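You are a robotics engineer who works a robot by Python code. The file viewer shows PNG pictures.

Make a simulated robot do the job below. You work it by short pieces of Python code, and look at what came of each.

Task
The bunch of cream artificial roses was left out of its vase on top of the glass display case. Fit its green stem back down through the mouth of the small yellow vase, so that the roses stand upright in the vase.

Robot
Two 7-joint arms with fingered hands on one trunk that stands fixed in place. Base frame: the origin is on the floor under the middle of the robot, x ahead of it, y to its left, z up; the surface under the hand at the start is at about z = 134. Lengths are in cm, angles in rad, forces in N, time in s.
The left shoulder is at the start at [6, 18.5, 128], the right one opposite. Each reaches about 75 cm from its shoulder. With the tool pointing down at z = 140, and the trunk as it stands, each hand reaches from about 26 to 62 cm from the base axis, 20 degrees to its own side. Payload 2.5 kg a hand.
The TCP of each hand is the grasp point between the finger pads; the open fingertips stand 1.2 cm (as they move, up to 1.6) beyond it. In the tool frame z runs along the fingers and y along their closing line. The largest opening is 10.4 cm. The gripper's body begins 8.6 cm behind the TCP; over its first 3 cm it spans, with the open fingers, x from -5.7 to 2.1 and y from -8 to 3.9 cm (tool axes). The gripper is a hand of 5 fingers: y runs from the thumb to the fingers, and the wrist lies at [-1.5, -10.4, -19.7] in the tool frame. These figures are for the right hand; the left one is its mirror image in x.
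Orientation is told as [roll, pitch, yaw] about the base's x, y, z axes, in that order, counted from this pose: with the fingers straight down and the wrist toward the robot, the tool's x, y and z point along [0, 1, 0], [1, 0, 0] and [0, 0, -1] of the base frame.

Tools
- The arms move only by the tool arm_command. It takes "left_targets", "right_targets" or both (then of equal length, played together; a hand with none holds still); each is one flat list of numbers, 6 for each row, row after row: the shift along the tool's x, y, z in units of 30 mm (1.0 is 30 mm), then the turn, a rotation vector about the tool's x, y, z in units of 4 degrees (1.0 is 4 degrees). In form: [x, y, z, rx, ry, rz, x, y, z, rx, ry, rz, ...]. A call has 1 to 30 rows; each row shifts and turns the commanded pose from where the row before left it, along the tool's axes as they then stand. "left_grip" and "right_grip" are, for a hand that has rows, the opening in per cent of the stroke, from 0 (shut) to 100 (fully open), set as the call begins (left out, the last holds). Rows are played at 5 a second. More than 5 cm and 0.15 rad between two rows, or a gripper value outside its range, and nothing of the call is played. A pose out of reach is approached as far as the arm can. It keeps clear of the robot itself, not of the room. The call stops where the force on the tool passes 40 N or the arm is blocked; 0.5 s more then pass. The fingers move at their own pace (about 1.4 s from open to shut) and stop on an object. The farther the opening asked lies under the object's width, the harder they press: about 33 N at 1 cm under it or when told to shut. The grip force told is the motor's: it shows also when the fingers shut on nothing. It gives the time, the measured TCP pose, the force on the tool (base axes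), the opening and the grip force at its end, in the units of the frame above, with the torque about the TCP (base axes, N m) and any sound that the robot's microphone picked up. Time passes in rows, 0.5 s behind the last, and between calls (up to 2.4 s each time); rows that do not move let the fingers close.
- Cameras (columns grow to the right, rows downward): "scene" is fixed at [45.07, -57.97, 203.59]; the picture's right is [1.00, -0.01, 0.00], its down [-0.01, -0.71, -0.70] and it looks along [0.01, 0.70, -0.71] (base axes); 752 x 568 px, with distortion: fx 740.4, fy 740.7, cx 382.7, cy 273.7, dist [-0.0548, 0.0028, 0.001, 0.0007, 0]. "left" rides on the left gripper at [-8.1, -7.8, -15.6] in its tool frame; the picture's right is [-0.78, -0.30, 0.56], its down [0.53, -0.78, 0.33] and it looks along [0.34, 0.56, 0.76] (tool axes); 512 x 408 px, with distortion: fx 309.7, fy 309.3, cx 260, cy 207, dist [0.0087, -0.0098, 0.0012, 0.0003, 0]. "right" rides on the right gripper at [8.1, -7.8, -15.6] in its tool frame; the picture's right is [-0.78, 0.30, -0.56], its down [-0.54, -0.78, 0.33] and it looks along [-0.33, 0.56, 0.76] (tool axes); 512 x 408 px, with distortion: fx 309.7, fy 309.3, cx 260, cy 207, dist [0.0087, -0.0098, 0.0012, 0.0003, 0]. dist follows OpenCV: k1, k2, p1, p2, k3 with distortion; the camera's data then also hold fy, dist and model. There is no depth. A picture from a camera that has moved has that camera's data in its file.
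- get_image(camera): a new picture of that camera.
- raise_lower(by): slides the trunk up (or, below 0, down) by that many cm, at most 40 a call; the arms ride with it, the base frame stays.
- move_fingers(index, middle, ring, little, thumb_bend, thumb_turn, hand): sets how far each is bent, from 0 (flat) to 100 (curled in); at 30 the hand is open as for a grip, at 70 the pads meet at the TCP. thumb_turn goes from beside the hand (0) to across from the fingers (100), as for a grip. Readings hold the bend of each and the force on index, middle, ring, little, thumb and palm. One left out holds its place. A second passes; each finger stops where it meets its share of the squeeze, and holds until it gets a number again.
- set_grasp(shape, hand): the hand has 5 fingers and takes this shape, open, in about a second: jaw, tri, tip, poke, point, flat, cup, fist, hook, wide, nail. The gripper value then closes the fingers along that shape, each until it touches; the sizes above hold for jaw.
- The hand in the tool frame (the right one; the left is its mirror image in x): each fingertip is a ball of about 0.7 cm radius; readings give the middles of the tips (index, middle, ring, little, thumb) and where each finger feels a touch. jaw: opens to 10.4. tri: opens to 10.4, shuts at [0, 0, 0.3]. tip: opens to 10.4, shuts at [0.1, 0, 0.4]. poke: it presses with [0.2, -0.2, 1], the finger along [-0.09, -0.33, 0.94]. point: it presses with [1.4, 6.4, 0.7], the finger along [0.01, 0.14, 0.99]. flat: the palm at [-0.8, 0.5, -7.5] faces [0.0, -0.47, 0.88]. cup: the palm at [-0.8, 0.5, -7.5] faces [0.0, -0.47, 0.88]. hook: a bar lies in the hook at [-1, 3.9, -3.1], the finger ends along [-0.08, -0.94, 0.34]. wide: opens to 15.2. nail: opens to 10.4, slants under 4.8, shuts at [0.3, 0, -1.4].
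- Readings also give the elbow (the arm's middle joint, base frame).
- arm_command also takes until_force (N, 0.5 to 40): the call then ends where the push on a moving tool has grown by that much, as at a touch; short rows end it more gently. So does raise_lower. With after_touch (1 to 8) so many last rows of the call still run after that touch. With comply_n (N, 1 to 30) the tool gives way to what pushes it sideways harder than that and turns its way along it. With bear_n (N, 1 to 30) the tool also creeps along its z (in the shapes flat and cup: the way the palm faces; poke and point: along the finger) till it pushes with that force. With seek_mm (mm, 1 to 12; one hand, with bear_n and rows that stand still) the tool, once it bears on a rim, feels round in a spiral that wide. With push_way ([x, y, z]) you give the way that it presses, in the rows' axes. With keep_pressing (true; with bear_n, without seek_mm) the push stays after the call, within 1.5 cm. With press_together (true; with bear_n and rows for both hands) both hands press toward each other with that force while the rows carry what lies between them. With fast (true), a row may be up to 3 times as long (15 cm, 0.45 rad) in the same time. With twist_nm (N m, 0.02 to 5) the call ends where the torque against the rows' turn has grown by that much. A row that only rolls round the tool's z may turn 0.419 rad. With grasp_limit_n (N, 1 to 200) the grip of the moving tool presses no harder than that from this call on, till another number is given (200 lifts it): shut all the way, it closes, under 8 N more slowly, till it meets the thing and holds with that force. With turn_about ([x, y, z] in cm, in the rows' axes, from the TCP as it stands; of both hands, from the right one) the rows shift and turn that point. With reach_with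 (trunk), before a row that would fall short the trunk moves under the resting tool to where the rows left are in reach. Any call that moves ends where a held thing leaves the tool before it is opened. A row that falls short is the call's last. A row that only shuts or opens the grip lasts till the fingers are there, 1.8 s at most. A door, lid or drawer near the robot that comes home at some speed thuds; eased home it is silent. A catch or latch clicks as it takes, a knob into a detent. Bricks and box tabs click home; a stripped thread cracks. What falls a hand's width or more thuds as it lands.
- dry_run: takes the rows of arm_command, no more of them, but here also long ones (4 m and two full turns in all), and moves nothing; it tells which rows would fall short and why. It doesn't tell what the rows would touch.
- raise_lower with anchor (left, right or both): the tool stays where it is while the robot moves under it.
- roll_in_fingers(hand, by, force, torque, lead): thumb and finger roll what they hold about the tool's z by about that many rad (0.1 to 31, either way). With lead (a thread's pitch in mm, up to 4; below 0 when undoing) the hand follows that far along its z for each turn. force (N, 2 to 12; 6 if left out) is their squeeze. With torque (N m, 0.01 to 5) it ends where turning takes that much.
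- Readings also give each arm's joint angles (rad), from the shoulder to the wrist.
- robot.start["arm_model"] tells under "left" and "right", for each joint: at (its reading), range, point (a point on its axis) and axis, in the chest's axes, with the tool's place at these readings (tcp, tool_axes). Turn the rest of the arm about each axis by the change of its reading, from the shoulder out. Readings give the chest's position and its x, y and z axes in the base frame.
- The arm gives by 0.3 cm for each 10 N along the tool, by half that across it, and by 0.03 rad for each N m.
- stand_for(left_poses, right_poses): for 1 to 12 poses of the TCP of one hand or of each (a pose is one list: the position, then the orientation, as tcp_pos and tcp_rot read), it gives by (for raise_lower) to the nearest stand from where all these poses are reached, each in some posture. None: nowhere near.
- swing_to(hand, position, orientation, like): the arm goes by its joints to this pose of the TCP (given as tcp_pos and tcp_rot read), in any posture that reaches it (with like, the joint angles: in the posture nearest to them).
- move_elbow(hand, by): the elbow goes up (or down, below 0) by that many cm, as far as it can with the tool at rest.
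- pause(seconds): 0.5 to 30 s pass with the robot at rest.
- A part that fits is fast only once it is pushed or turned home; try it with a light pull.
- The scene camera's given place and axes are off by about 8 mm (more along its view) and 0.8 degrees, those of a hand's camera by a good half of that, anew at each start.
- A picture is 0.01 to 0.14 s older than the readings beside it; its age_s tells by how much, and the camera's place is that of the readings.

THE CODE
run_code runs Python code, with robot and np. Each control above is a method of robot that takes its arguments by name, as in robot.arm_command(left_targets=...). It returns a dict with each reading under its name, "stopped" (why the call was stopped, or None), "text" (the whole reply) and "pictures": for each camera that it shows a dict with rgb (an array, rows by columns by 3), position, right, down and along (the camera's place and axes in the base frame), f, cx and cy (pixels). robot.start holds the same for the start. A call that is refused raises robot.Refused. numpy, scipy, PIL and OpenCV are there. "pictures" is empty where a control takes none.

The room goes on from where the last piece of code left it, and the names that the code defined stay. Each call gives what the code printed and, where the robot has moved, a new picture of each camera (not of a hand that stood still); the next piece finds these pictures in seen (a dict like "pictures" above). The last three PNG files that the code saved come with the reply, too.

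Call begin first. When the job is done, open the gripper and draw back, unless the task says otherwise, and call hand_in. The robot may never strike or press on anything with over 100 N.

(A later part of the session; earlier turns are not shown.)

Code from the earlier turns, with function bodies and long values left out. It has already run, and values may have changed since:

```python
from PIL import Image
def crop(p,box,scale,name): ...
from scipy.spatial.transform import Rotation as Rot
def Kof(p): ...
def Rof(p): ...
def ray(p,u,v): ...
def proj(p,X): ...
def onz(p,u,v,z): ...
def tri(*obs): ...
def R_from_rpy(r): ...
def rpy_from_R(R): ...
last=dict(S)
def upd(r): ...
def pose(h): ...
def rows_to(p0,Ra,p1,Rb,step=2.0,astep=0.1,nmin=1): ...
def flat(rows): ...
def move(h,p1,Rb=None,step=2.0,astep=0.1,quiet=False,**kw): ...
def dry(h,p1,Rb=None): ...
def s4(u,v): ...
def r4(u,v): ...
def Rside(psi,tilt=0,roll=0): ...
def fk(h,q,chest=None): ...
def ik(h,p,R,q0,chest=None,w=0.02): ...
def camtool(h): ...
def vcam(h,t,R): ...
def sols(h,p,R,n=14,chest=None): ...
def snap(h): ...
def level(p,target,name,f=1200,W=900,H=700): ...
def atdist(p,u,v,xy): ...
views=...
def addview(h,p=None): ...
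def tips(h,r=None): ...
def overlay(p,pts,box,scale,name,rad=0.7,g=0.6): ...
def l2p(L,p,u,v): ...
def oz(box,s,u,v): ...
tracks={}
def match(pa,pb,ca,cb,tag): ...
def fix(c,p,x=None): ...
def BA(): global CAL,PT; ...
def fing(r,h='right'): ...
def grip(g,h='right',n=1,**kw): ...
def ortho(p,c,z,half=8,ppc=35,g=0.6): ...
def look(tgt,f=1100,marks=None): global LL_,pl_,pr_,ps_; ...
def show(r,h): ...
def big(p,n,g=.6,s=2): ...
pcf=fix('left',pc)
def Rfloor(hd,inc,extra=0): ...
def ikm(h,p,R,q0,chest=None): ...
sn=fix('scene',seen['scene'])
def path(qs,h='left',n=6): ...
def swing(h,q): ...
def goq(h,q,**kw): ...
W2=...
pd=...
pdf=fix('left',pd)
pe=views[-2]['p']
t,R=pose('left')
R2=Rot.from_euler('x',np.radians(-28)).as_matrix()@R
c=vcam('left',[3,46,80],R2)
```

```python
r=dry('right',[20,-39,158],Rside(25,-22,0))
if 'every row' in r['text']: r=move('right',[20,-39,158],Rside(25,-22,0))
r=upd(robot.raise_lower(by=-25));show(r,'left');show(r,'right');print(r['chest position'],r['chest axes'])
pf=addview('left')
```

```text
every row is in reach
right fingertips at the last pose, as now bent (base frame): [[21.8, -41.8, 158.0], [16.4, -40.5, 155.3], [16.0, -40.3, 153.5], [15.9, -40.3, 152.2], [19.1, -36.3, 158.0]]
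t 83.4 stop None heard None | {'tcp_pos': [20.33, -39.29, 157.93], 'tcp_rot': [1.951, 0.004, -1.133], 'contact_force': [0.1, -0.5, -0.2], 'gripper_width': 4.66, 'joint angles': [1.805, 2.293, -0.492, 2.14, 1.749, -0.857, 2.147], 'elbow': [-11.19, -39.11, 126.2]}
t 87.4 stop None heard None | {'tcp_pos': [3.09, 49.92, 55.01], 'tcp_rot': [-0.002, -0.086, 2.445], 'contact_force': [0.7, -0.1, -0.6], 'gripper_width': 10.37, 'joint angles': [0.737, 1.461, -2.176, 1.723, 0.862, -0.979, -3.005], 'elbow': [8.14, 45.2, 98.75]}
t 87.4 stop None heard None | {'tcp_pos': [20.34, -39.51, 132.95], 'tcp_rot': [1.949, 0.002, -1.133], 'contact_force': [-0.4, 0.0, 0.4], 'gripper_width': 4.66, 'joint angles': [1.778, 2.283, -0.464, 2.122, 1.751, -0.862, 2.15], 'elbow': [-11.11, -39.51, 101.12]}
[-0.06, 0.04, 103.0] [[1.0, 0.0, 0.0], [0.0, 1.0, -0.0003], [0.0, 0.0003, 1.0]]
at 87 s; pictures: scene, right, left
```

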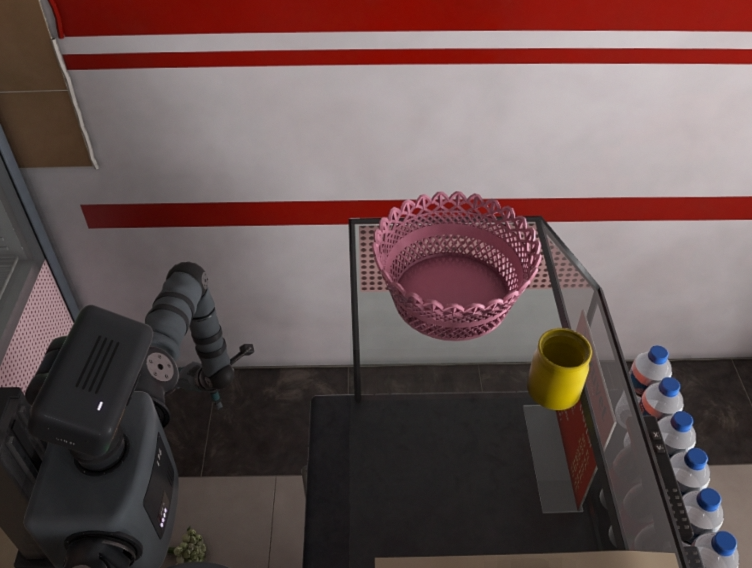

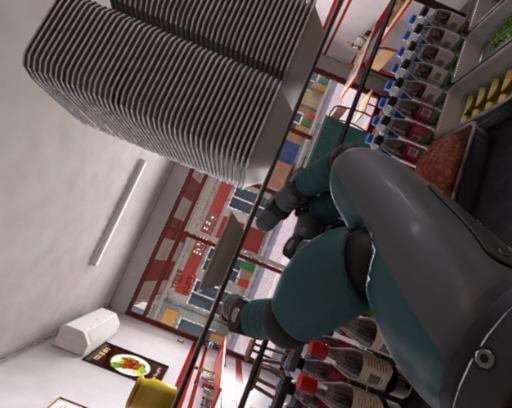

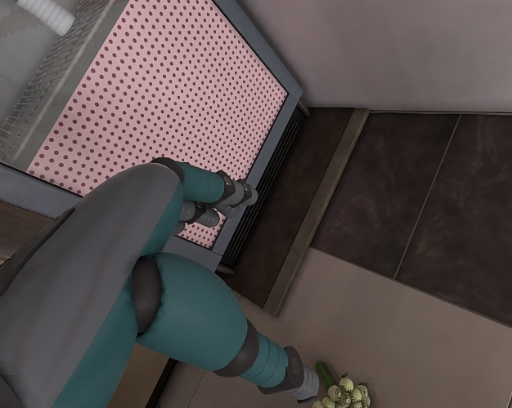

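```python
tgt,R=[-4,42,57],Rside(85,92,-90)
r=dry('left',tgt,R)
if 'every row' in r['text']: r=move('left',tgt,R)
r=upd(robot.raise_lower(by=-27));show(r,'left');show(r,'right');print(r['chest position'])
pg=addview('left');big(pg,'a.png')
print(proj(fix('left',pg),[[-15,35.5,1],[-6,32,5]]))
```

```text
every row is in reach
left fingertips at the last pose, as now bent (base frame): [[-2.9, 47.8, 56.4], [-4.6, 48.0, 56.3], [-6.3, 48.3, 56.7], [-7.8, 48.2, 58.6], [-4.5, 36.2, 56.9]]
t 90.5 stop None heard None | {'tcp_pos': [-3.94, 42.12, 57.0], 'tcp_rot': [-0.002, 0.034, 1.486], 'contact_force': [-0.2, -0.1, 0.4], 'gripper_width': 10.37, 'joint angles': [0.175, 1.358, -2.26, 1.979, -0.377, -1.326, -2.693], 'elbow': [5.82, 44.82, 96.01]}
t 94.6 stop None heard None | {'tcp_pos': [-4.07, 42.22, 29.98], 'tcp_rot': [-0.002, 0.034, 1.486], 'contact_force': [0.6, -0.1, -0.1], 'gripper_width': 10.37, 'joint angles': [0.136, 1.374, -2.217, 1.988, -0.386, -1.323, -2.705], 'elbow': [5.78, 44.57, 69.02]}
t 94.6 stop None heard None | {'tcp_pos': [20.34, -39.35, 105.98], 'tcp_rot': [1.951, 0.002, -1.133], 'contact_force': [0.4, -0.2, -0.3], 'gripper_width': 4.66, 'joint angles': [1.784, 2.283, -0.469, 2.126, 1.747, -0.864, 2.152], 'elbow': [-10.72, -39.36, 74.21]}
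[-0.07, -0.03, 76.1]
[[342.93928768 395.04887118]
 [417.93423491 400.53059998]]
at 95 s; pictures: scene, right, left, a.png
```

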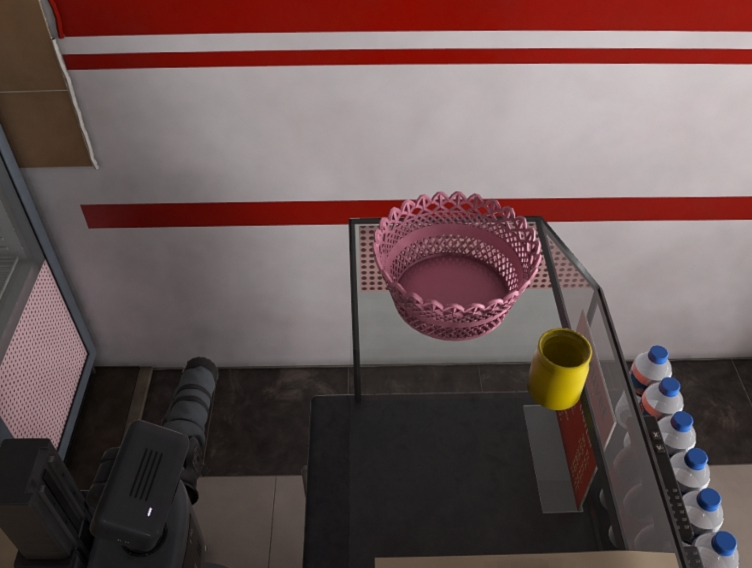

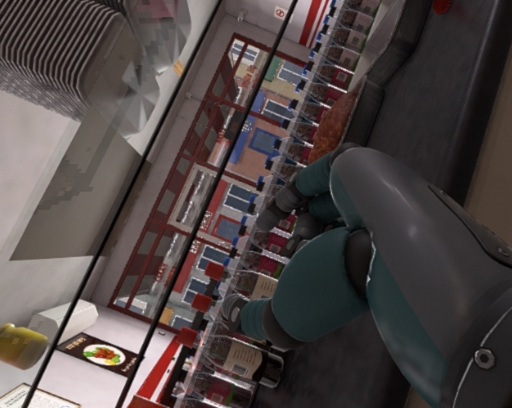

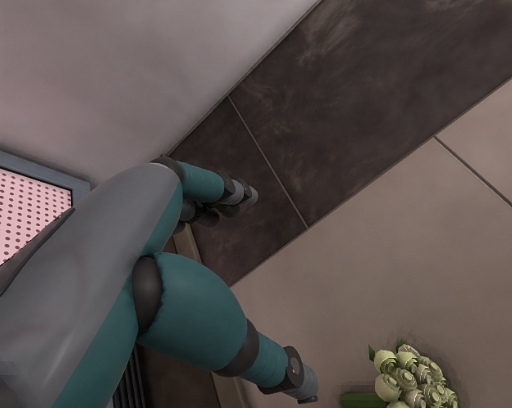

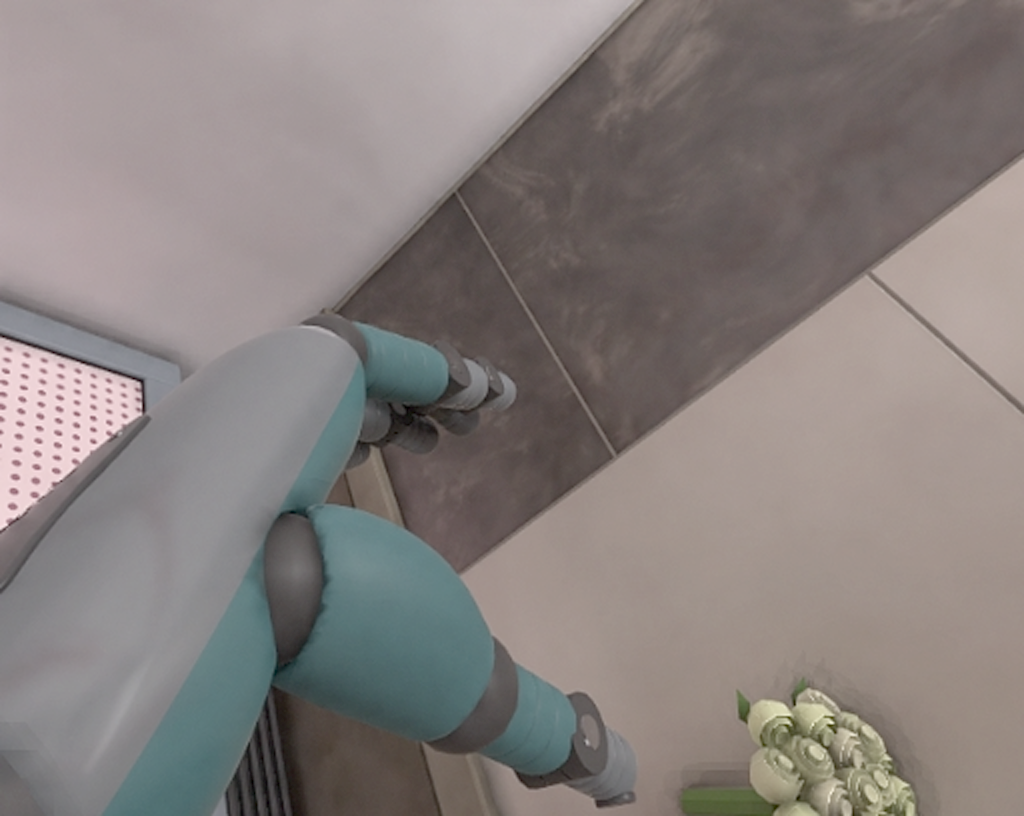

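```python
tgt,R=[-15,36,30],Rfloor(-25,8,14)
r=dry('left',tgt,R)
if 'every row' in r['text']:
    r=move('left',tgt,R)
    ph=addview('left');big(ph,'a.png')
    r=upd(robot.raise_lower(by=-10));show(r,'left')
    pi_=addview('left');big(pi_,'b.png')
    print(fk('left',last['left_joint angles'])[2].round())
```

```text
every row is in reach
left fingertips at the last pose, as now bent (base frame): [[-11.8, 40.6, 28.4], [-13.3, 41.3, 28.1], [-14.8, 42.3, 28.2], [-16.3, 43.1, 29.9], [-17.6, 30.7, 31.2]]
t 96.5 stop None heard None | {'tcp_pos': [-15.02, 35.73, 30.08], 'tcp_rot': [-0.14, 0.247, 1.097], 'contact_force': [-0.9, 0.1, 0.0], 'gripper_width': 10.37, 'joint angles': [-0.38, 1.08, -2.192, 1.599, -0.909, -1.515, -2.489], 'elbow': [-0.75, 41.66, 63.39]}
t 98.3 stop None heard None | {'tcp_pos': [-14.93, 35.93, 20.18], 'tcp_rot': [-0.141, 0.246, 1.098], 'contact_force': [0.7, 0.4, -1.2], 'gripper_width': 10.37, 'joint angles': [-0.389, 1.084, -2.183, 1.6, -0.913, -1.513, -2.489], 'elbow': [-0.31, 41.36, 53.41]}
[[  6.  13.  66.]
 [  6.  19.  66.]
 [  4.  26.  63.]
 [ -1.  42.  54.]
 [ -8.  40.  49.]
 [-22.  33.  41.]
 [-20.  35.  36.]]
at 98 s; pictures: scene, right, left, a.png, b.png
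```

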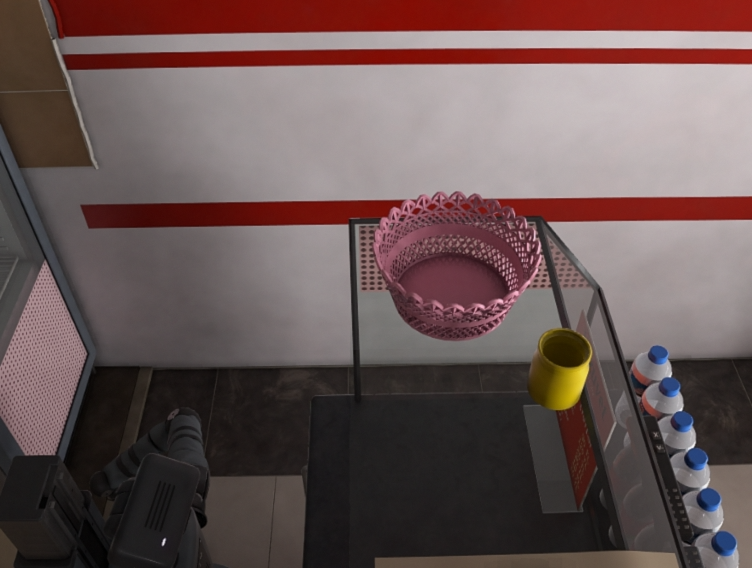

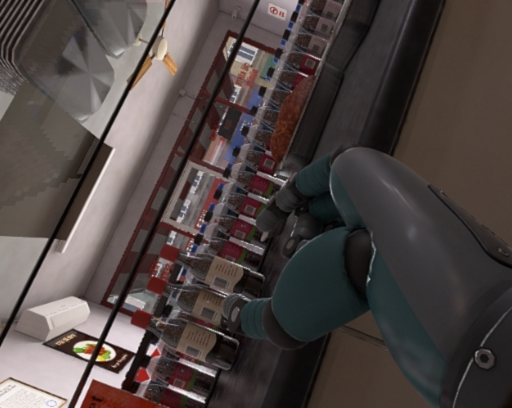

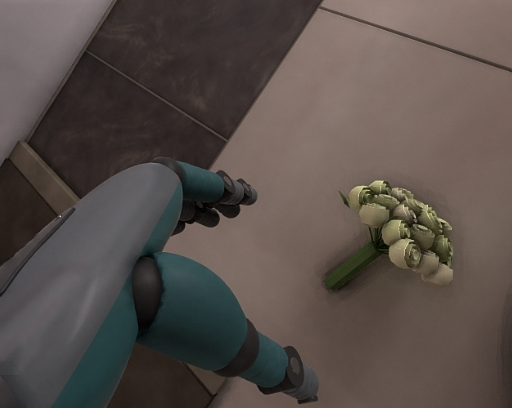

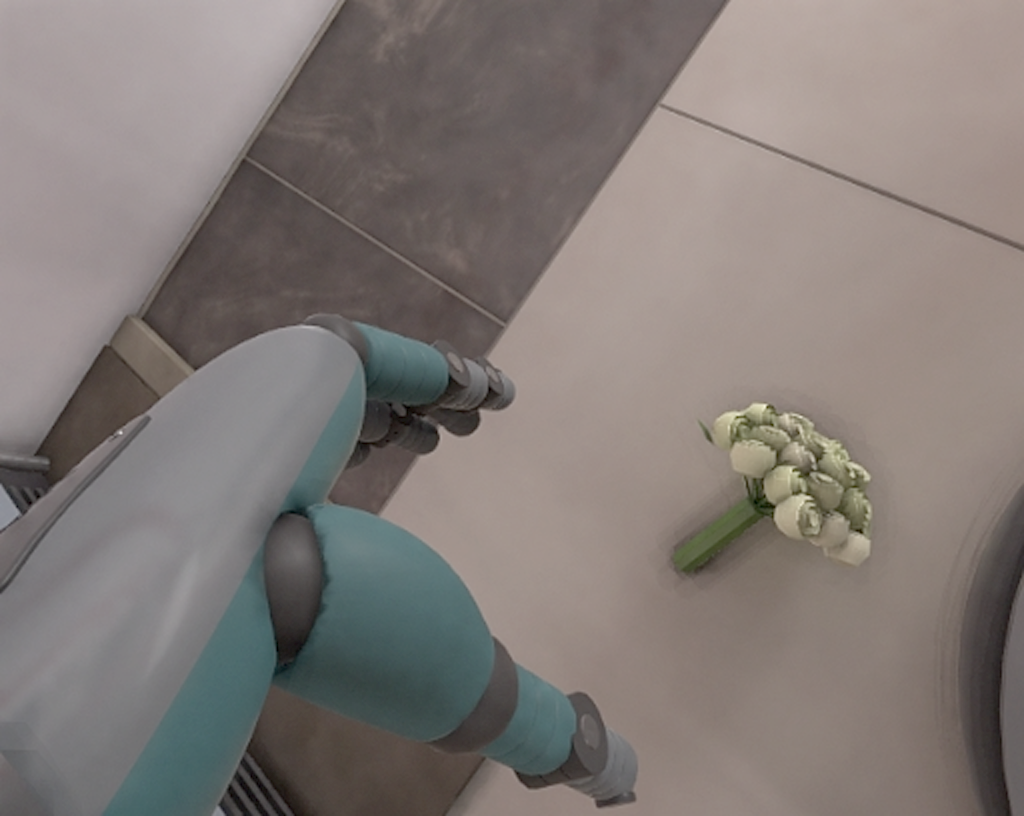

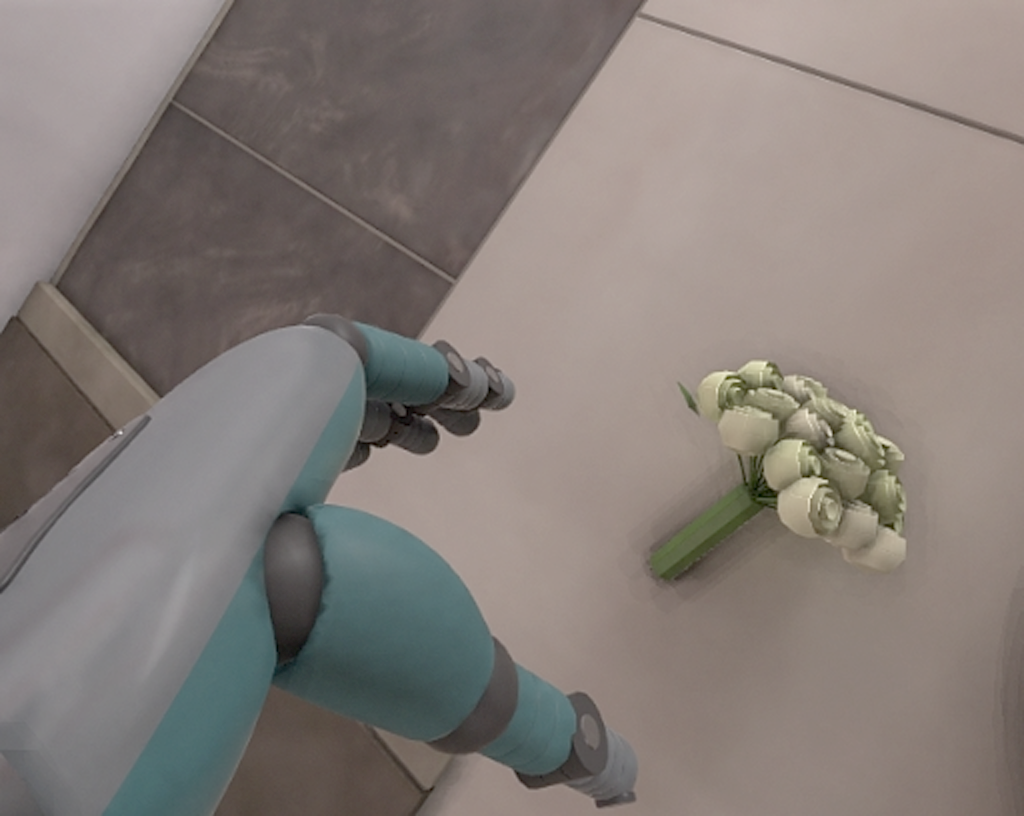

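```python
r=upd(robot.set_grasp(shape='tri',hand='left'));r=grip(45,'left');fing(r,'left')
tgt,R=[-21,38,20],Rfloor(-25,22,12)
r=dry('left',tgt,R)
if 'every row' in r['text']:
    r=move('left',tgt,R)
    r=upd(robot.raise_lower(by=-7));show(r,'left')
    pj=addview('left')
ims=[]
for p in (ph,pi_,pj):
    c=proj(fix('left',p),[-12,34,3])[0].astype(int);box=(c[0]-55,c[1]-55,c[0]+55,c[1]+55);print(box)
    ims.append(overlay(p,np.zeros((0,3)),box,5,None))
Image.fromarray(np.hstack(ims)).save('a.png')
```

```text
tri w 4.62 bend [52.0, 52.0, 95.0, 96.0, 52.0, 100.0] 
 tips [[-0.94, 2.97, 0.37], [0.95, 3.07, 0.38], [2.52, -0.75, -5.56], [3.6, -0.79, -6.19], [0.03, -3.04, 0.3]] F [0.0, 0.1, 0.1, 0.0, 0.0, 0.0]
every row is in reach
left fingertips at the last pose, as now bent (base frame): [[-18.7, 39.9, 19.4], [-20.2, 40.6, 18.7], [-24.8, 40.1, 24.2], [-26.0, 40.7, 24.4], [-22.5, 35.1, 20.3]]
t 102.5 stop None heard None | {'tcp_pos': [-21.05, 37.84, 20.0], 'tcp_rot': [-0.395, 0.191, 1.054], 'contact_force': [0.1, 1.0, -0.3], 'gripper_width': 4.66, 'joint angles': [-0.768, 0.709, -2.063, 0.787, -0.962, -1.639, -1.986], 'elbow': [-9.63, 34.5, 51.28]}
t 103.9 stop None heard None | {'tcp_pos': [-21.14, 37.91, 13.03], 'tcp_rot': [-0.393, 0.191, 1.055], 'contact_force': [0.2, 0.5, 0.6], 'gripper_width': 4.66, 'joint angles': [-0.773, 0.716, -2.054, 0.796, -0.97, -1.641, -1.991], 'elbow': [-9.7, 34.86, 44.42]}
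(np.int64(301), np.int64(210), np.int64(411), np.int64(320))
(np.int64(296), np.int64(210), np.int64(406), np.int64(320))
(np.int64(325), np.int64(187), np.int64(435), np.int64(297))
at 104 s; pictures: scene, right, left, a.png
```

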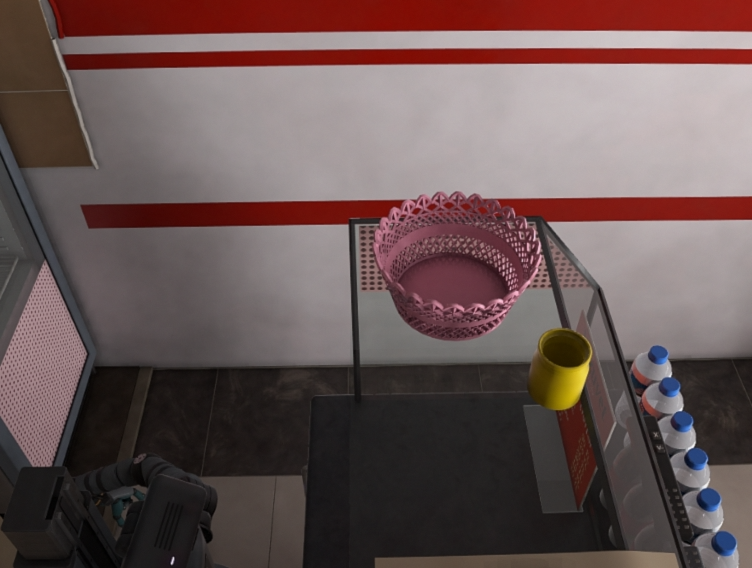

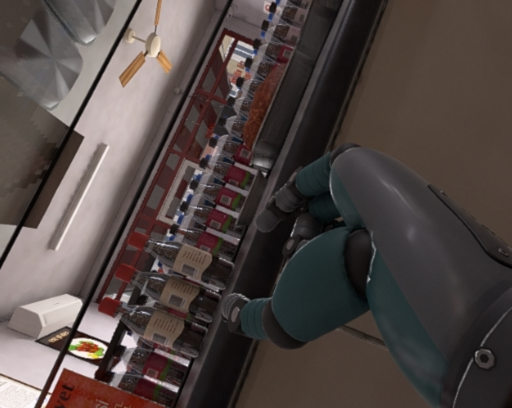

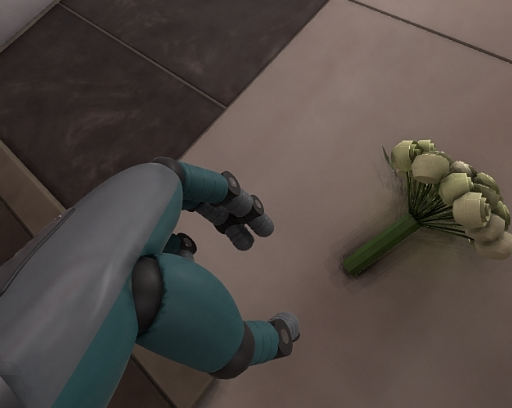

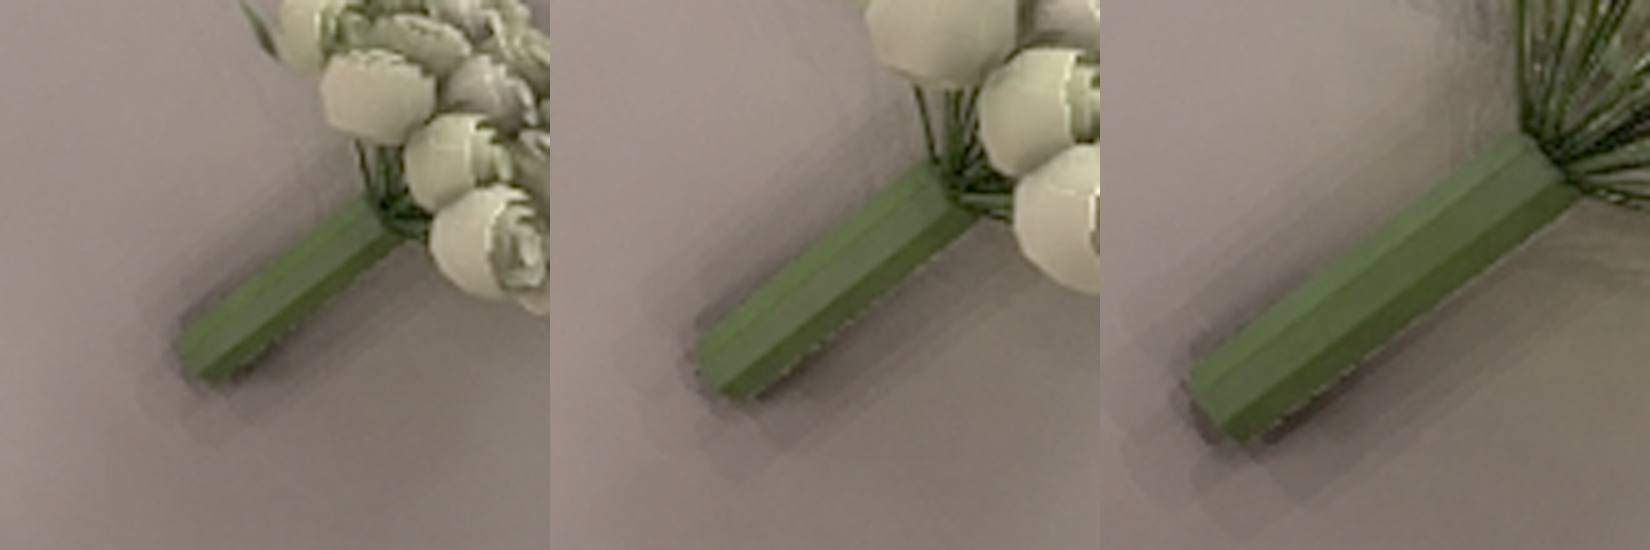

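```python
bx=[(301,210),(296,210),(325,187)]
e_=[(198,360),(719-550,373),(1217-1100,406)];t_=[(384,212),(951-550,183),(1548-1100,163)]
tracks['fe']=[('left',p,oz(b,5,*uv),.7) for p,b,uv in zip((ph,pi_,pj),bx,e_)]+[('left',pg,np.array([343.,401]),1.5)]
tracks['ft']=[('left',p,oz(b,5,*uv),.7) for p,b,uv in zip((ph,pi_,pj),bx,t_)]
tracks['c1']=[('left',ph,np.array([252.5,163.5]),1),('left',pi_,np.array([227.5,141.5]),1),('left',pj,np.array([228,108.]),1),('left',pg,np.array([307.,229]),1),('left',pf,np.array([395.,279]),1),('left',pd,np.array([420.5,300]),1)]
tracks['c2']=[('left',ph,np.array([329.5,52]),1),('left',pi_,np.array([319.5,7]),1),('left',pg,np.array([434.,136]),1)]
for n in('fe','ft','c1','c2'): print(n,tri(*[(fix(c,p),*uv) for c,p,uv,s in tracks[n]]))
CAL0=CAL.copy();s=BA()
for n in('fe','ft','c1','c2'): print(n,tri(*[(fix(c,p),*uv) for c,p,uv,s in tracks[n]]))
overlay(fix('left',pj),tips('left'),(200,160,400,360),4,'a.png')
```

```text
fe (array([-15.28,  34.84,   1.08]), [0.21, 0.04, 0.09, 0.11])
ft (array([-8.97, 32.92,  4.13]), [0.15, 0.12, 0.03])
c1 (array([-7.68, 58.64, -0.85]), [0.29, 0.08, 0.42, 0.38, 0.19, 0.28])
c2 (array([15.41, 58.  , -0.3 ]), [0.09, 0.05, 0.04])
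[[-0.3    0.105  0.216  0.01   0.007  0.01 ]
 [ 0.297  0.739  0.075  0.009 -0.005 -0.002]
 [ 0.008 -0.855  0.601 -0.006 -0.008  0.013]]
{'stem_top': [49.7, -11.98, 141.68], 'stem_bot': [49.62, -12.0, 134.3], 'vase_top': [65.18, -7.63, 141.95], 'f0': [49.28, -17.13, 145.4], 'f1': [48.32, -15.54, 145.87], 'f2': [50.68, -12.98, 147.31], 'f3': [48.8, -11.94, 147.32], 'f4': [49.42, -10.39, 147.0], 'f5': [48.31, -13.51, 146.76], 'f6': [51.6, -9.86, 146.88], 'f7': [51.32, -11.92, 147.43], 'f8': [52.67, -14.02, 146.66], 'mat': [44.52, -26.94, 134.32], 'fe': [-15.37, 34.92, 1.21], 'ft': [-9.09, 32.97, 4.31], 'c1': [-7.88, 58.23, 0.09], 'c2': [15.13, 57.92, 0.07]}
rms 0.6416204613962168
fe (array([-15.39,  34.89,   1.38]), [0.14, 0.08, 0.06, 0.1])
ft (array([-9.09, 32.97,  4.3 ]), [0.09, 0.1, 0.02])
c1 (array([-7.9 , 58.36, -0.07]), [0.17, 0.07, 0.3, 0.21, 0.18, 0.14])
c2 (array([15.13, 57.92,  0.09]), [0.03, 0.01, 0.02])
at 104 s; pictures: a.png
```

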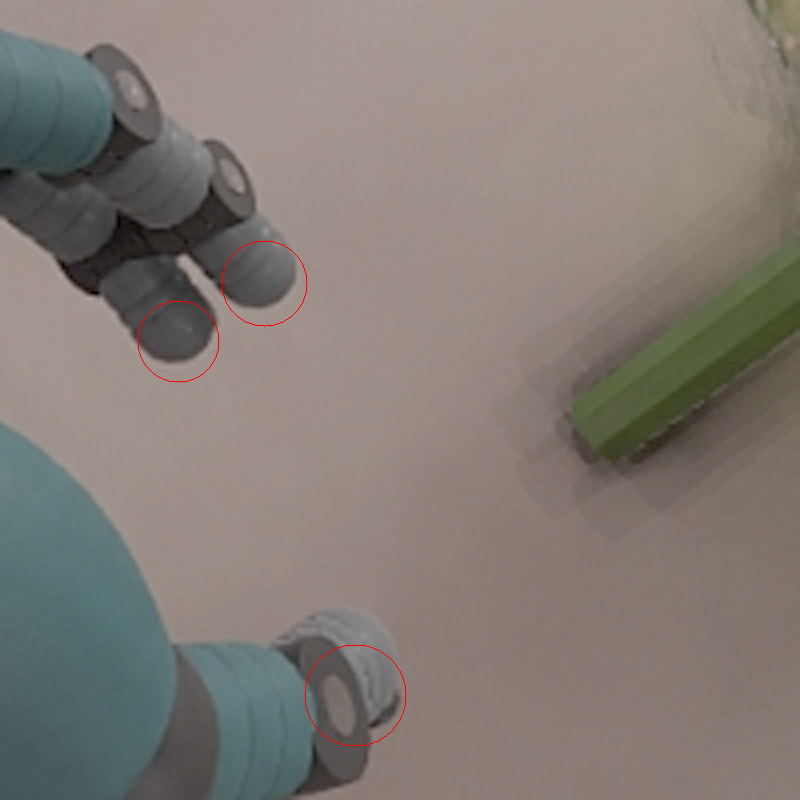

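```python
E=np.array([-15.3,34.87,0.9]);Tp=np.array([-9.05,32.95,4.1]);ax=(Tp-E)/np.linalg.norm(Tp-E)
hd=np.degrees(np.arctan2(ax[1],ax[0]));inc=np.degrees(np.arcsin(ax[2]));print(hd,inc)
RF=Rfloor(hd,inc,7);G=E+2.4*ax-0.25*RF[:,2];print(G)
for cz in (45,48,51):
    q,e,m=ikm('left',G,RF,np.array(last['left_joint angles']),[0,0,cz]);print(cz,q.round(2),e,m,fk('left',q,[0,0,cz])[2][[3,4,5]].round().tolist())
print(last['chest position'])
hov=G-6*RF[:,2]
dz=last['chest position'][2]-53
r=dry('left',hov+[0,0,dz],RF)
```

```text
-17.07695778918088 26.07835218513173
[-13.33470037  34.29813251   2.1779143 ]
45 [-0.8   0.98 -1.73  1.48 -1.13 -1.73 -2.32] 0.0015232154729732093 0.27522416999521027 [[-6.0, 40.0, 34.0], [-13.0, 38.0, 29.0], [-26.0, 30.0, 20.0]]
48 [-0.75  0.91 -1.73  1.36 -1.09 -1.67 -2.29] 0.000914495163754038 0.34148531553961026 [[-7.0, 39.0, 35.0], [-13.0, 37.0, 30.0], [-26.0, 30.0, 20.0]]
51 [-0.7   0.83 -1.74  1.22 -1.06 -1.6  -2.25] 0.0005006978861269442 0.4061366655738048 [[-7.0, 37.0, 36.0], [-13.0, 36.0, 31.0], [-26.0, 30.0, 20.0]]
[-0.0, 0.01, 59.16]
every row is in reach
left fingertips at the last pose, as now bent (base frame): [[-13.6, 38.2, 13.4], [-15.2, 38.6, 12.6], [-20.1, 37.0, 17.5], [-21.3, 37.4, 17.7], [-16.6, 32.6, 13.7]]
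at 104 s; pictures: scene
```

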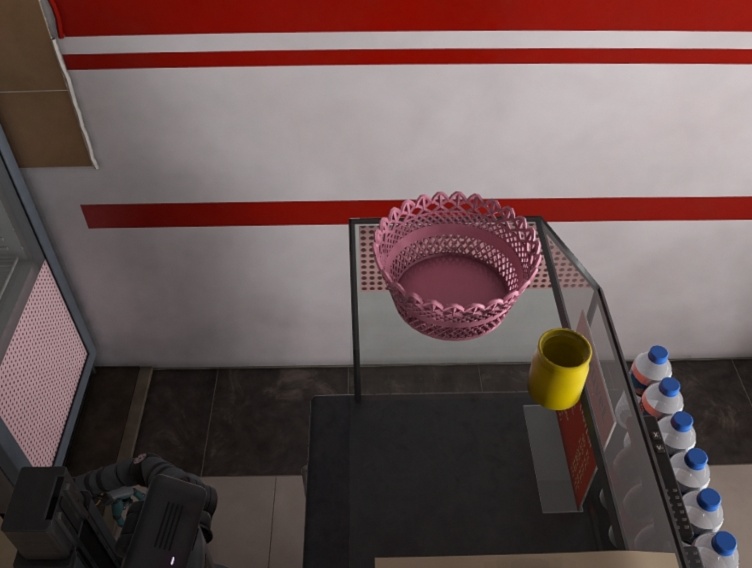

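```python
r=move('left',hov+[0,0,dz],RF,step=1.2,astep=0.05)
r=upd(robot.raise_lower(by=-float(dz),until_force=6));show(r,'left');print(r['chest position'])
pk=addview('left')
overlay(fix('left',pk),np.r_[tips('left')[[0,1,4]],[E,Tp,E+2.4*ax]],(220,150,470,380),4,'a.png')
```

```text
t 106.1 stop None heard None | {'tcp_pos': [-15.66, 35.65, 13.62], 'tcp_rot': [-0.456, 0.109, 1.219], 'contact_force': [0.4, -0.9, 0.0], 'gripper_width': 4.66, 'joint angles': [-0.658, 0.836, -1.986, 1.211, -0.944, -1.751, -2.133], 'elbow': [-6.71, 37.4, 44.12]}
t 110.7 stop None heard None | {'tcp_pos': [-15.58, 35.72, 7.51], 'tcp_rot': [-0.456, 0.109, 1.219], 'contact_force': [-0.1, 0.5, -0.4], 'gripper_width': 4.66, 'joint angles': [-0.649, 0.829, -1.997, 1.203, -0.934, -1.749, -2.129], 'elbow': [-6.7, 37.39, 37.8]}
[-0.11, 0.02, 53.28]
at 111 s; pictures: scene, right, left, a.png
```

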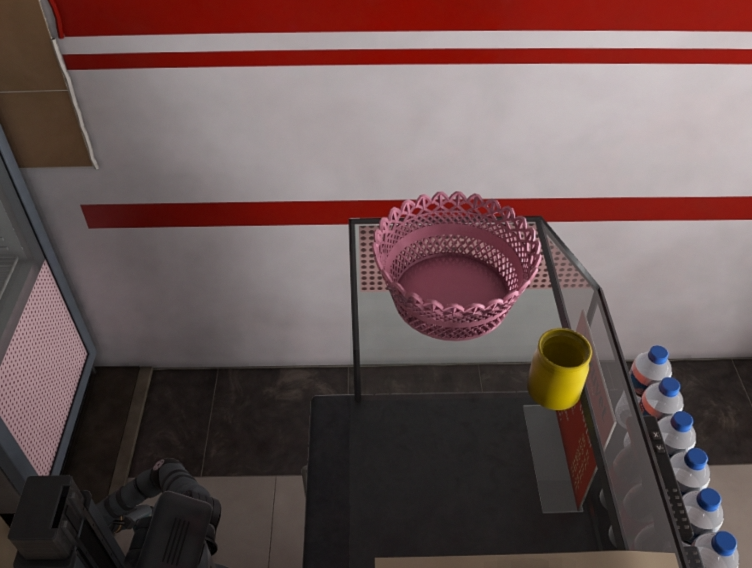

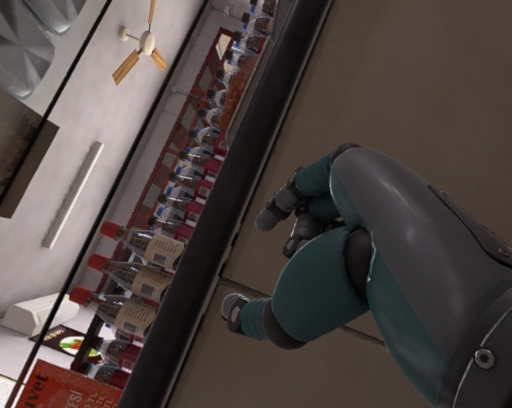

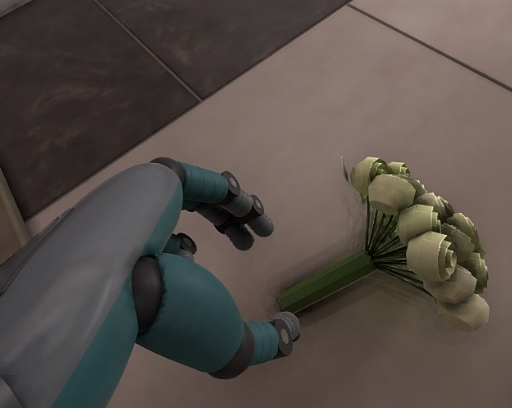

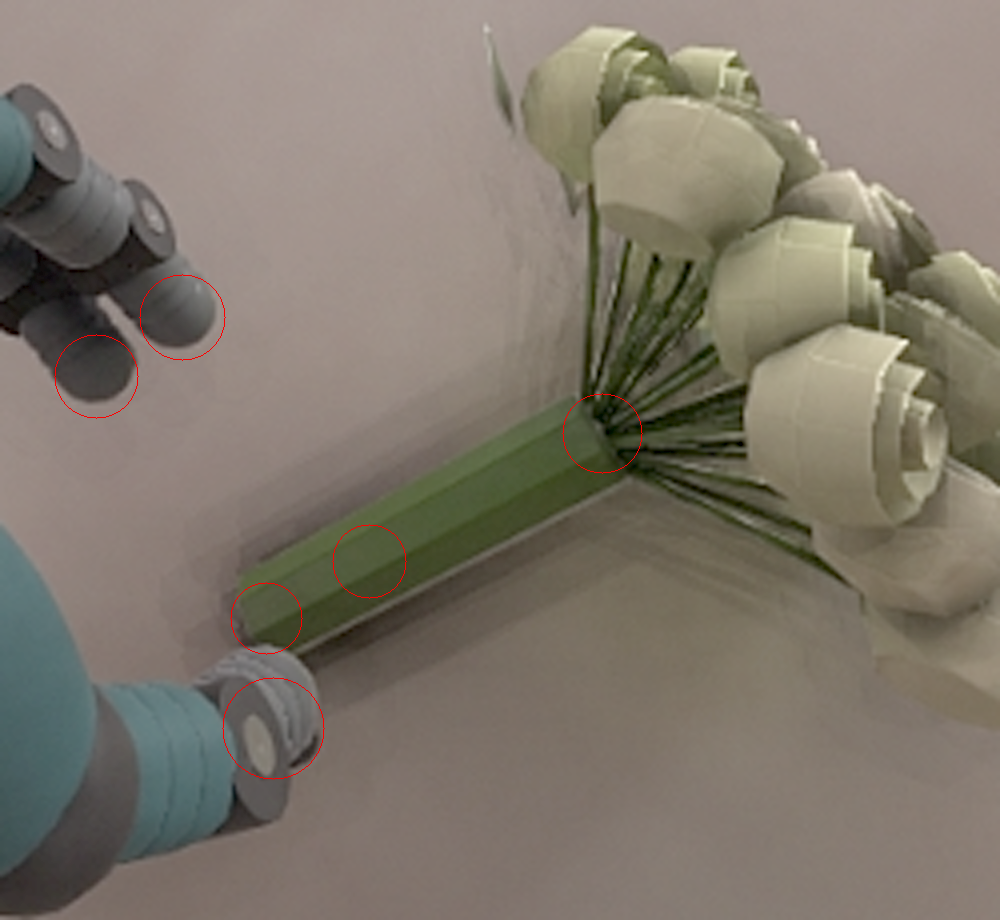

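```python
G2=G-0.2*RF[:,1]
r=move('left',G2-2.5*RF[:,2],RF,step=0.8,until_force=4)
r=move('left',G2,RF,step=0.4,until_force=3);fing(r,'left')
pk2=addview('left')
overlay(fix('left',pk2),np.r_[tips('left')[[0,1,4]],[E,Tp,E+2.4*ax]],(200,120,450,360),4,'a.png')
```

```text
t 112.6 stop None heard None | {'tcp_pos': [-14.47, 34.57, 4.26], 'tcp_rot': [-0.456, 0.109, 1.219], 'contact_force': [-0.2, -0.5, -0.1], 'gripper_width': 4.66, 'joint angles': [-0.602, 0.775, -1.974, 1.14, -0.913, -1.676, -2.152], 'elbow': [-6.31, 35.89, 36.66]}
t 114.2 stop None heard None | {'tcp_pos': [-13.38, 34.11, 2.35], 'tcp_rot': [-0.456, 0.109, 1.219], 'contact_force': [0.0, -0.1, 0.4], 'gripper_width': 4.66, 'joint angles': [-0.572, 0.74, -1.958, 1.091, -0.899, -1.621, -2.161], 'elbow': [-6.21, 35.34, 35.96]}
tri w 4.66 bend [52.0, 52.0, 95.0, 96.0, 52.0, 100.0] 
 tips [[-0.9, 3.09, 0.39], [0.95, 3.07, 0.38], [2.52, -0.75, -5.56], [3.6, -0.79, -6.19], [-0.02, -3.19, 0.3]] F [0.1, 0.1, 0.0, 0.0, 0.0, 0.0]
at 114 s; pictures: scene, left, a.png
```

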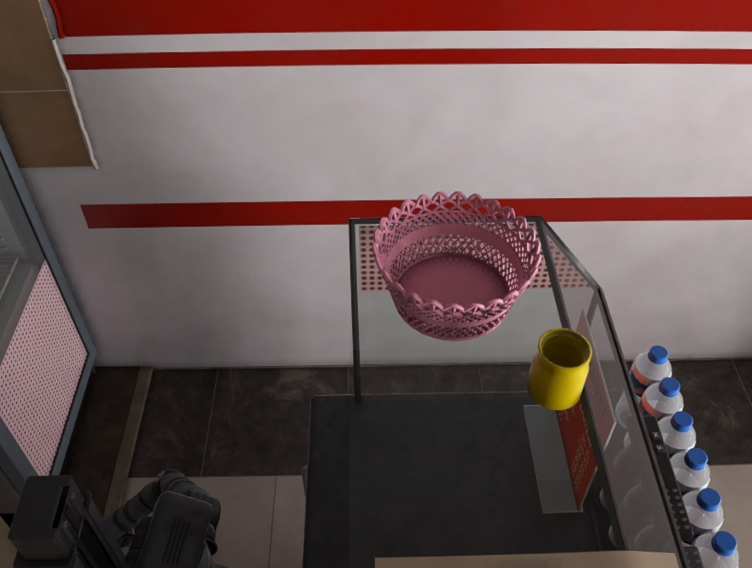

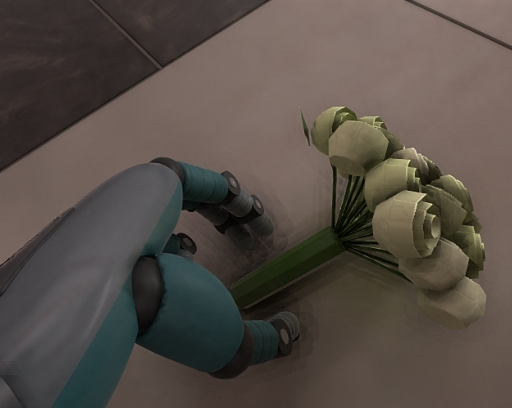

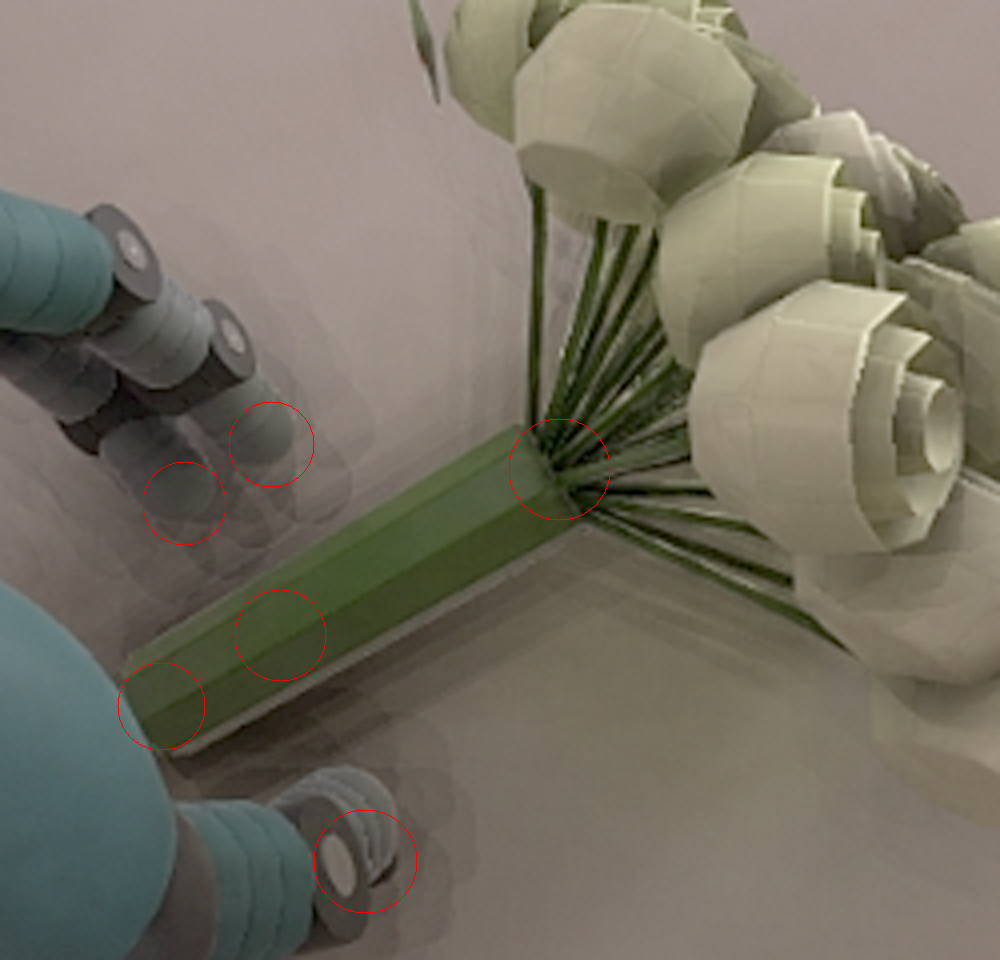

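```python
r=upd(robot.arm_command(left_targets=[0,0,0.06,0,0,0,0,0,0.06,0,0,0],until_force=3));show(r,'left')
r=grip(0,'left',n=8,grasp_limit_n=15);show(r,'left');fing(r,'left');print(r['left_gripper_force'],r.get('left_mean force'));print([l for l in r['text'].split('\n') if 'touch' in l])
pk3=addview('left')
overlay(fix('left',pk3),np.r_[tips('left')[[0,1,4]],[E,Tp,E+2.4*ax]],(200,120,450,360),4,'a.png')
```

```text
t 114.9 stop None heard None | {'tcp_pos': [-13.27, 34.21, 2.0], 'tcp_rot': [-0.456, 0.109, 1.219], 'contact_force': [0.2, -0.2, -0.3], 'gripper_width': 4.66, 'joint angles': [-0.567, 0.737, -1.957, 1.087, -0.897, -1.616, -2.164], 'elbow': [-6.31, 35.34, 35.63]}
t 118.2 stop None heard None | {'tcp_pos': [-13.36, 34.0, 2.02], 'tcp_rot': [-0.456, 0.109, 1.219], 'contact_force': [0.4, -0.3, 0.0], 'gripper_width': 1.13, 'joint angles': [-0.567, 0.735, -1.957, 1.082, -0.897, -1.613, -2.162], 'elbow': [-6.35, 35.17, 35.44]}
tri w 1.13 bend [68.0, 68.0, 100.0, 100.0, 64.0, 100.0] 
 tips [[-0.72, 1.04, 0.3], [0.86, 0.97, 0.28], [2.52, -0.51, -6.48], [3.7, -0.64, -6.97], [-0.04, -1.29, 0.23]] F [6.0, 5.7, 0.0, 0.0, 11.9, 0.0]
14.9 [0.1, 0.04, -0.03]
['left_touch: [[-0.74, 0.55, 0.15], [0.93, 0.52, 0.14], -, -, [-0.07, -0.87, 0.18]]']
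at 118 s; pictures: scene, left, a.png
```

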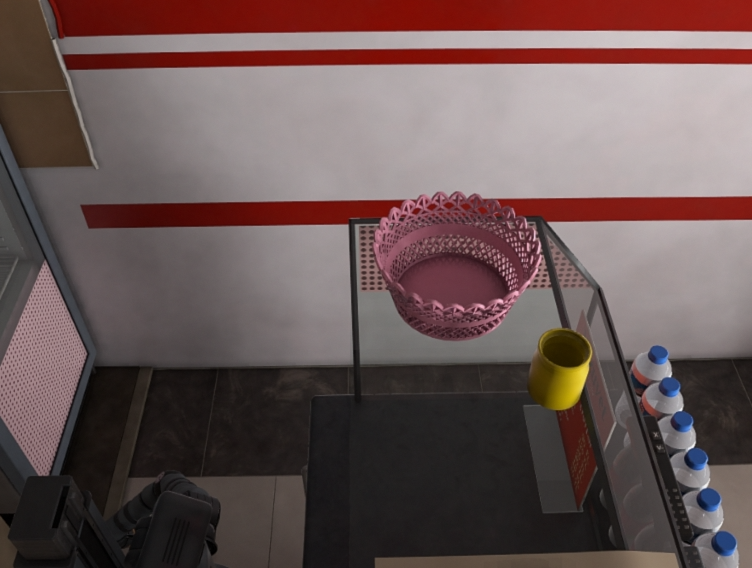

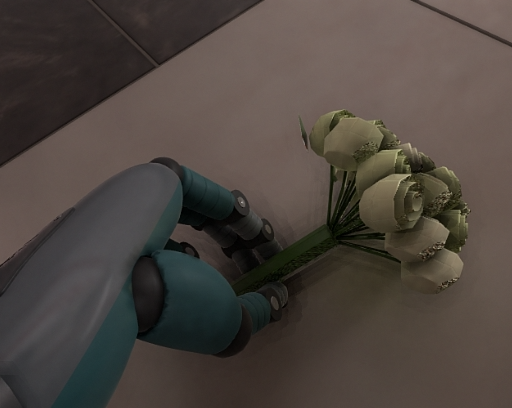

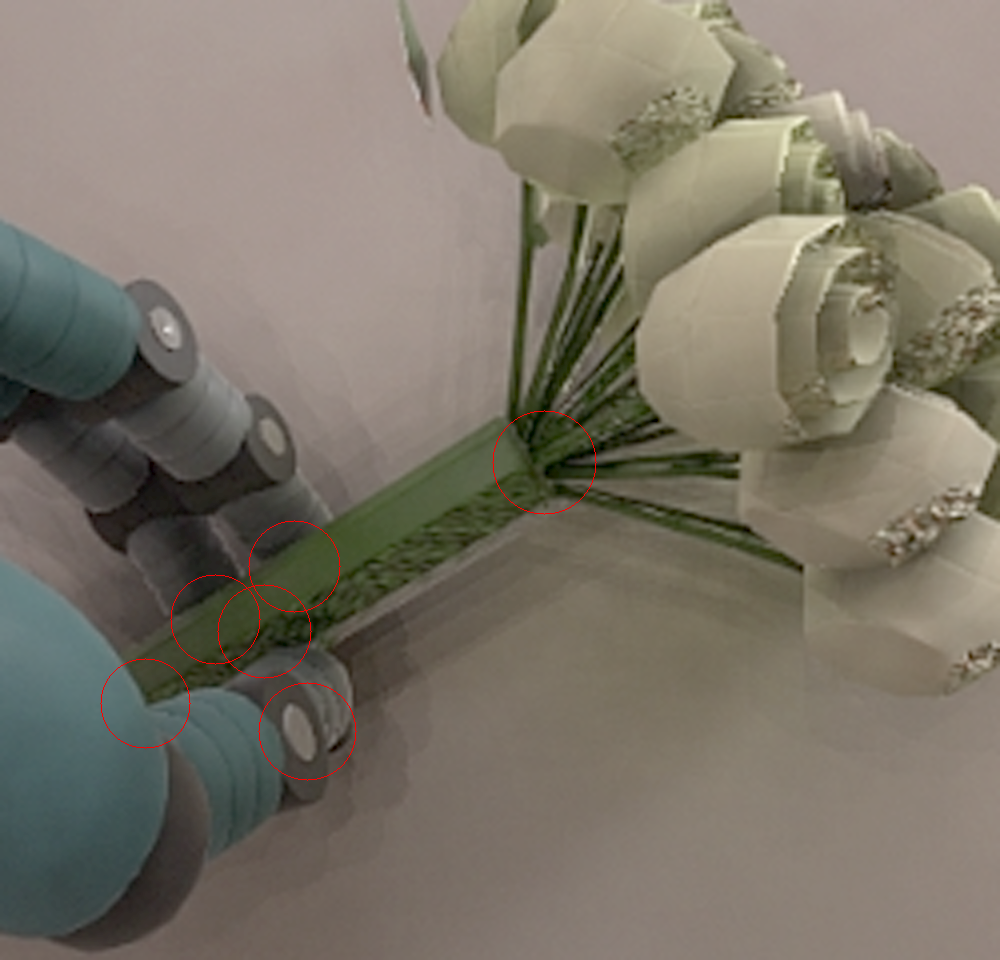

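```python
def touch(r): print([l for l in r['text'].split('\n') if 'touch' in l or 'mean' in l])
t,R=pose('left')
r=move('left',t+[0,0.5,4],R,step=0.6);fing(r,'left');touch(r)
pm=snap('left')
r=upd(robot.pause(seconds=3));fing(r,'left');touch(r);print(r['left_ft_torque'])
pn=snap('left')
Image.fromarray(np.hstack([overlay(p,np.zeros((0,3)),(200,80,512,360),2,None) for p in(pk3,pm,pn)])).save('a.png')
```

```text
t 120.1 stop None heard None | {'tcp_pos': [-13.33, 34.55, 6.12], 'tcp_rot': [-0.463, 0.109, 1.215], 'contact_force': [-0.4, 0.1, 0.5], 'gripper_width': 1.1, 'joint angles': [-0.59, 0.848, -1.977, 1.274, -0.942, -1.723, -2.199], 'elbow': [-5.3, 37.55, 37.72]}
tri w 1.1 bend [69.0, 69.0, 100.0, 100.0, 65.0, 100.0] 
 tips [[-0.72, 1.04, 0.3], [0.89, 0.9, 0.34], [2.45, -0.41, -6.59], [3.75, -0.57, -7.02], [-0.05, -1.14, 0.13]] F [5.6, 5.7, 0.1, 0.1, 11.6, 0.0]
['left_touch: [[-0.77, 0.51, 0.15], [0.86, 0.55, 0.19], -, -, [-0.01, -0.59, 0.2]]']
tri w 0.92 bend [69.0, 70.0, 100.0, 100.0, 66.0, 100.0] 
 tips [[-0.74, 0.97, 0.43], [0.89, 0.9, 0.34], [2.45, -0.41, -6.59], [3.75, -0.57, -7.02], [-0.05, -1.14, 0.13]] F [5.5, 4.9, 0.1, 0.0, 10.5, 0.0]
['left_mean force: [0.01, -0.2, -0.42]', 'left_touch: [[-0.83, 0.54, 0.26], [0.95, 0.46, 0.12], -, -, [0.0, -0.62, 0.3]]', 'right_mean force: [0.04, 0.01, 0.02]']
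[0.02, 0.0, -0.01]
at 123 s; pictures: scene, left, a.png
```

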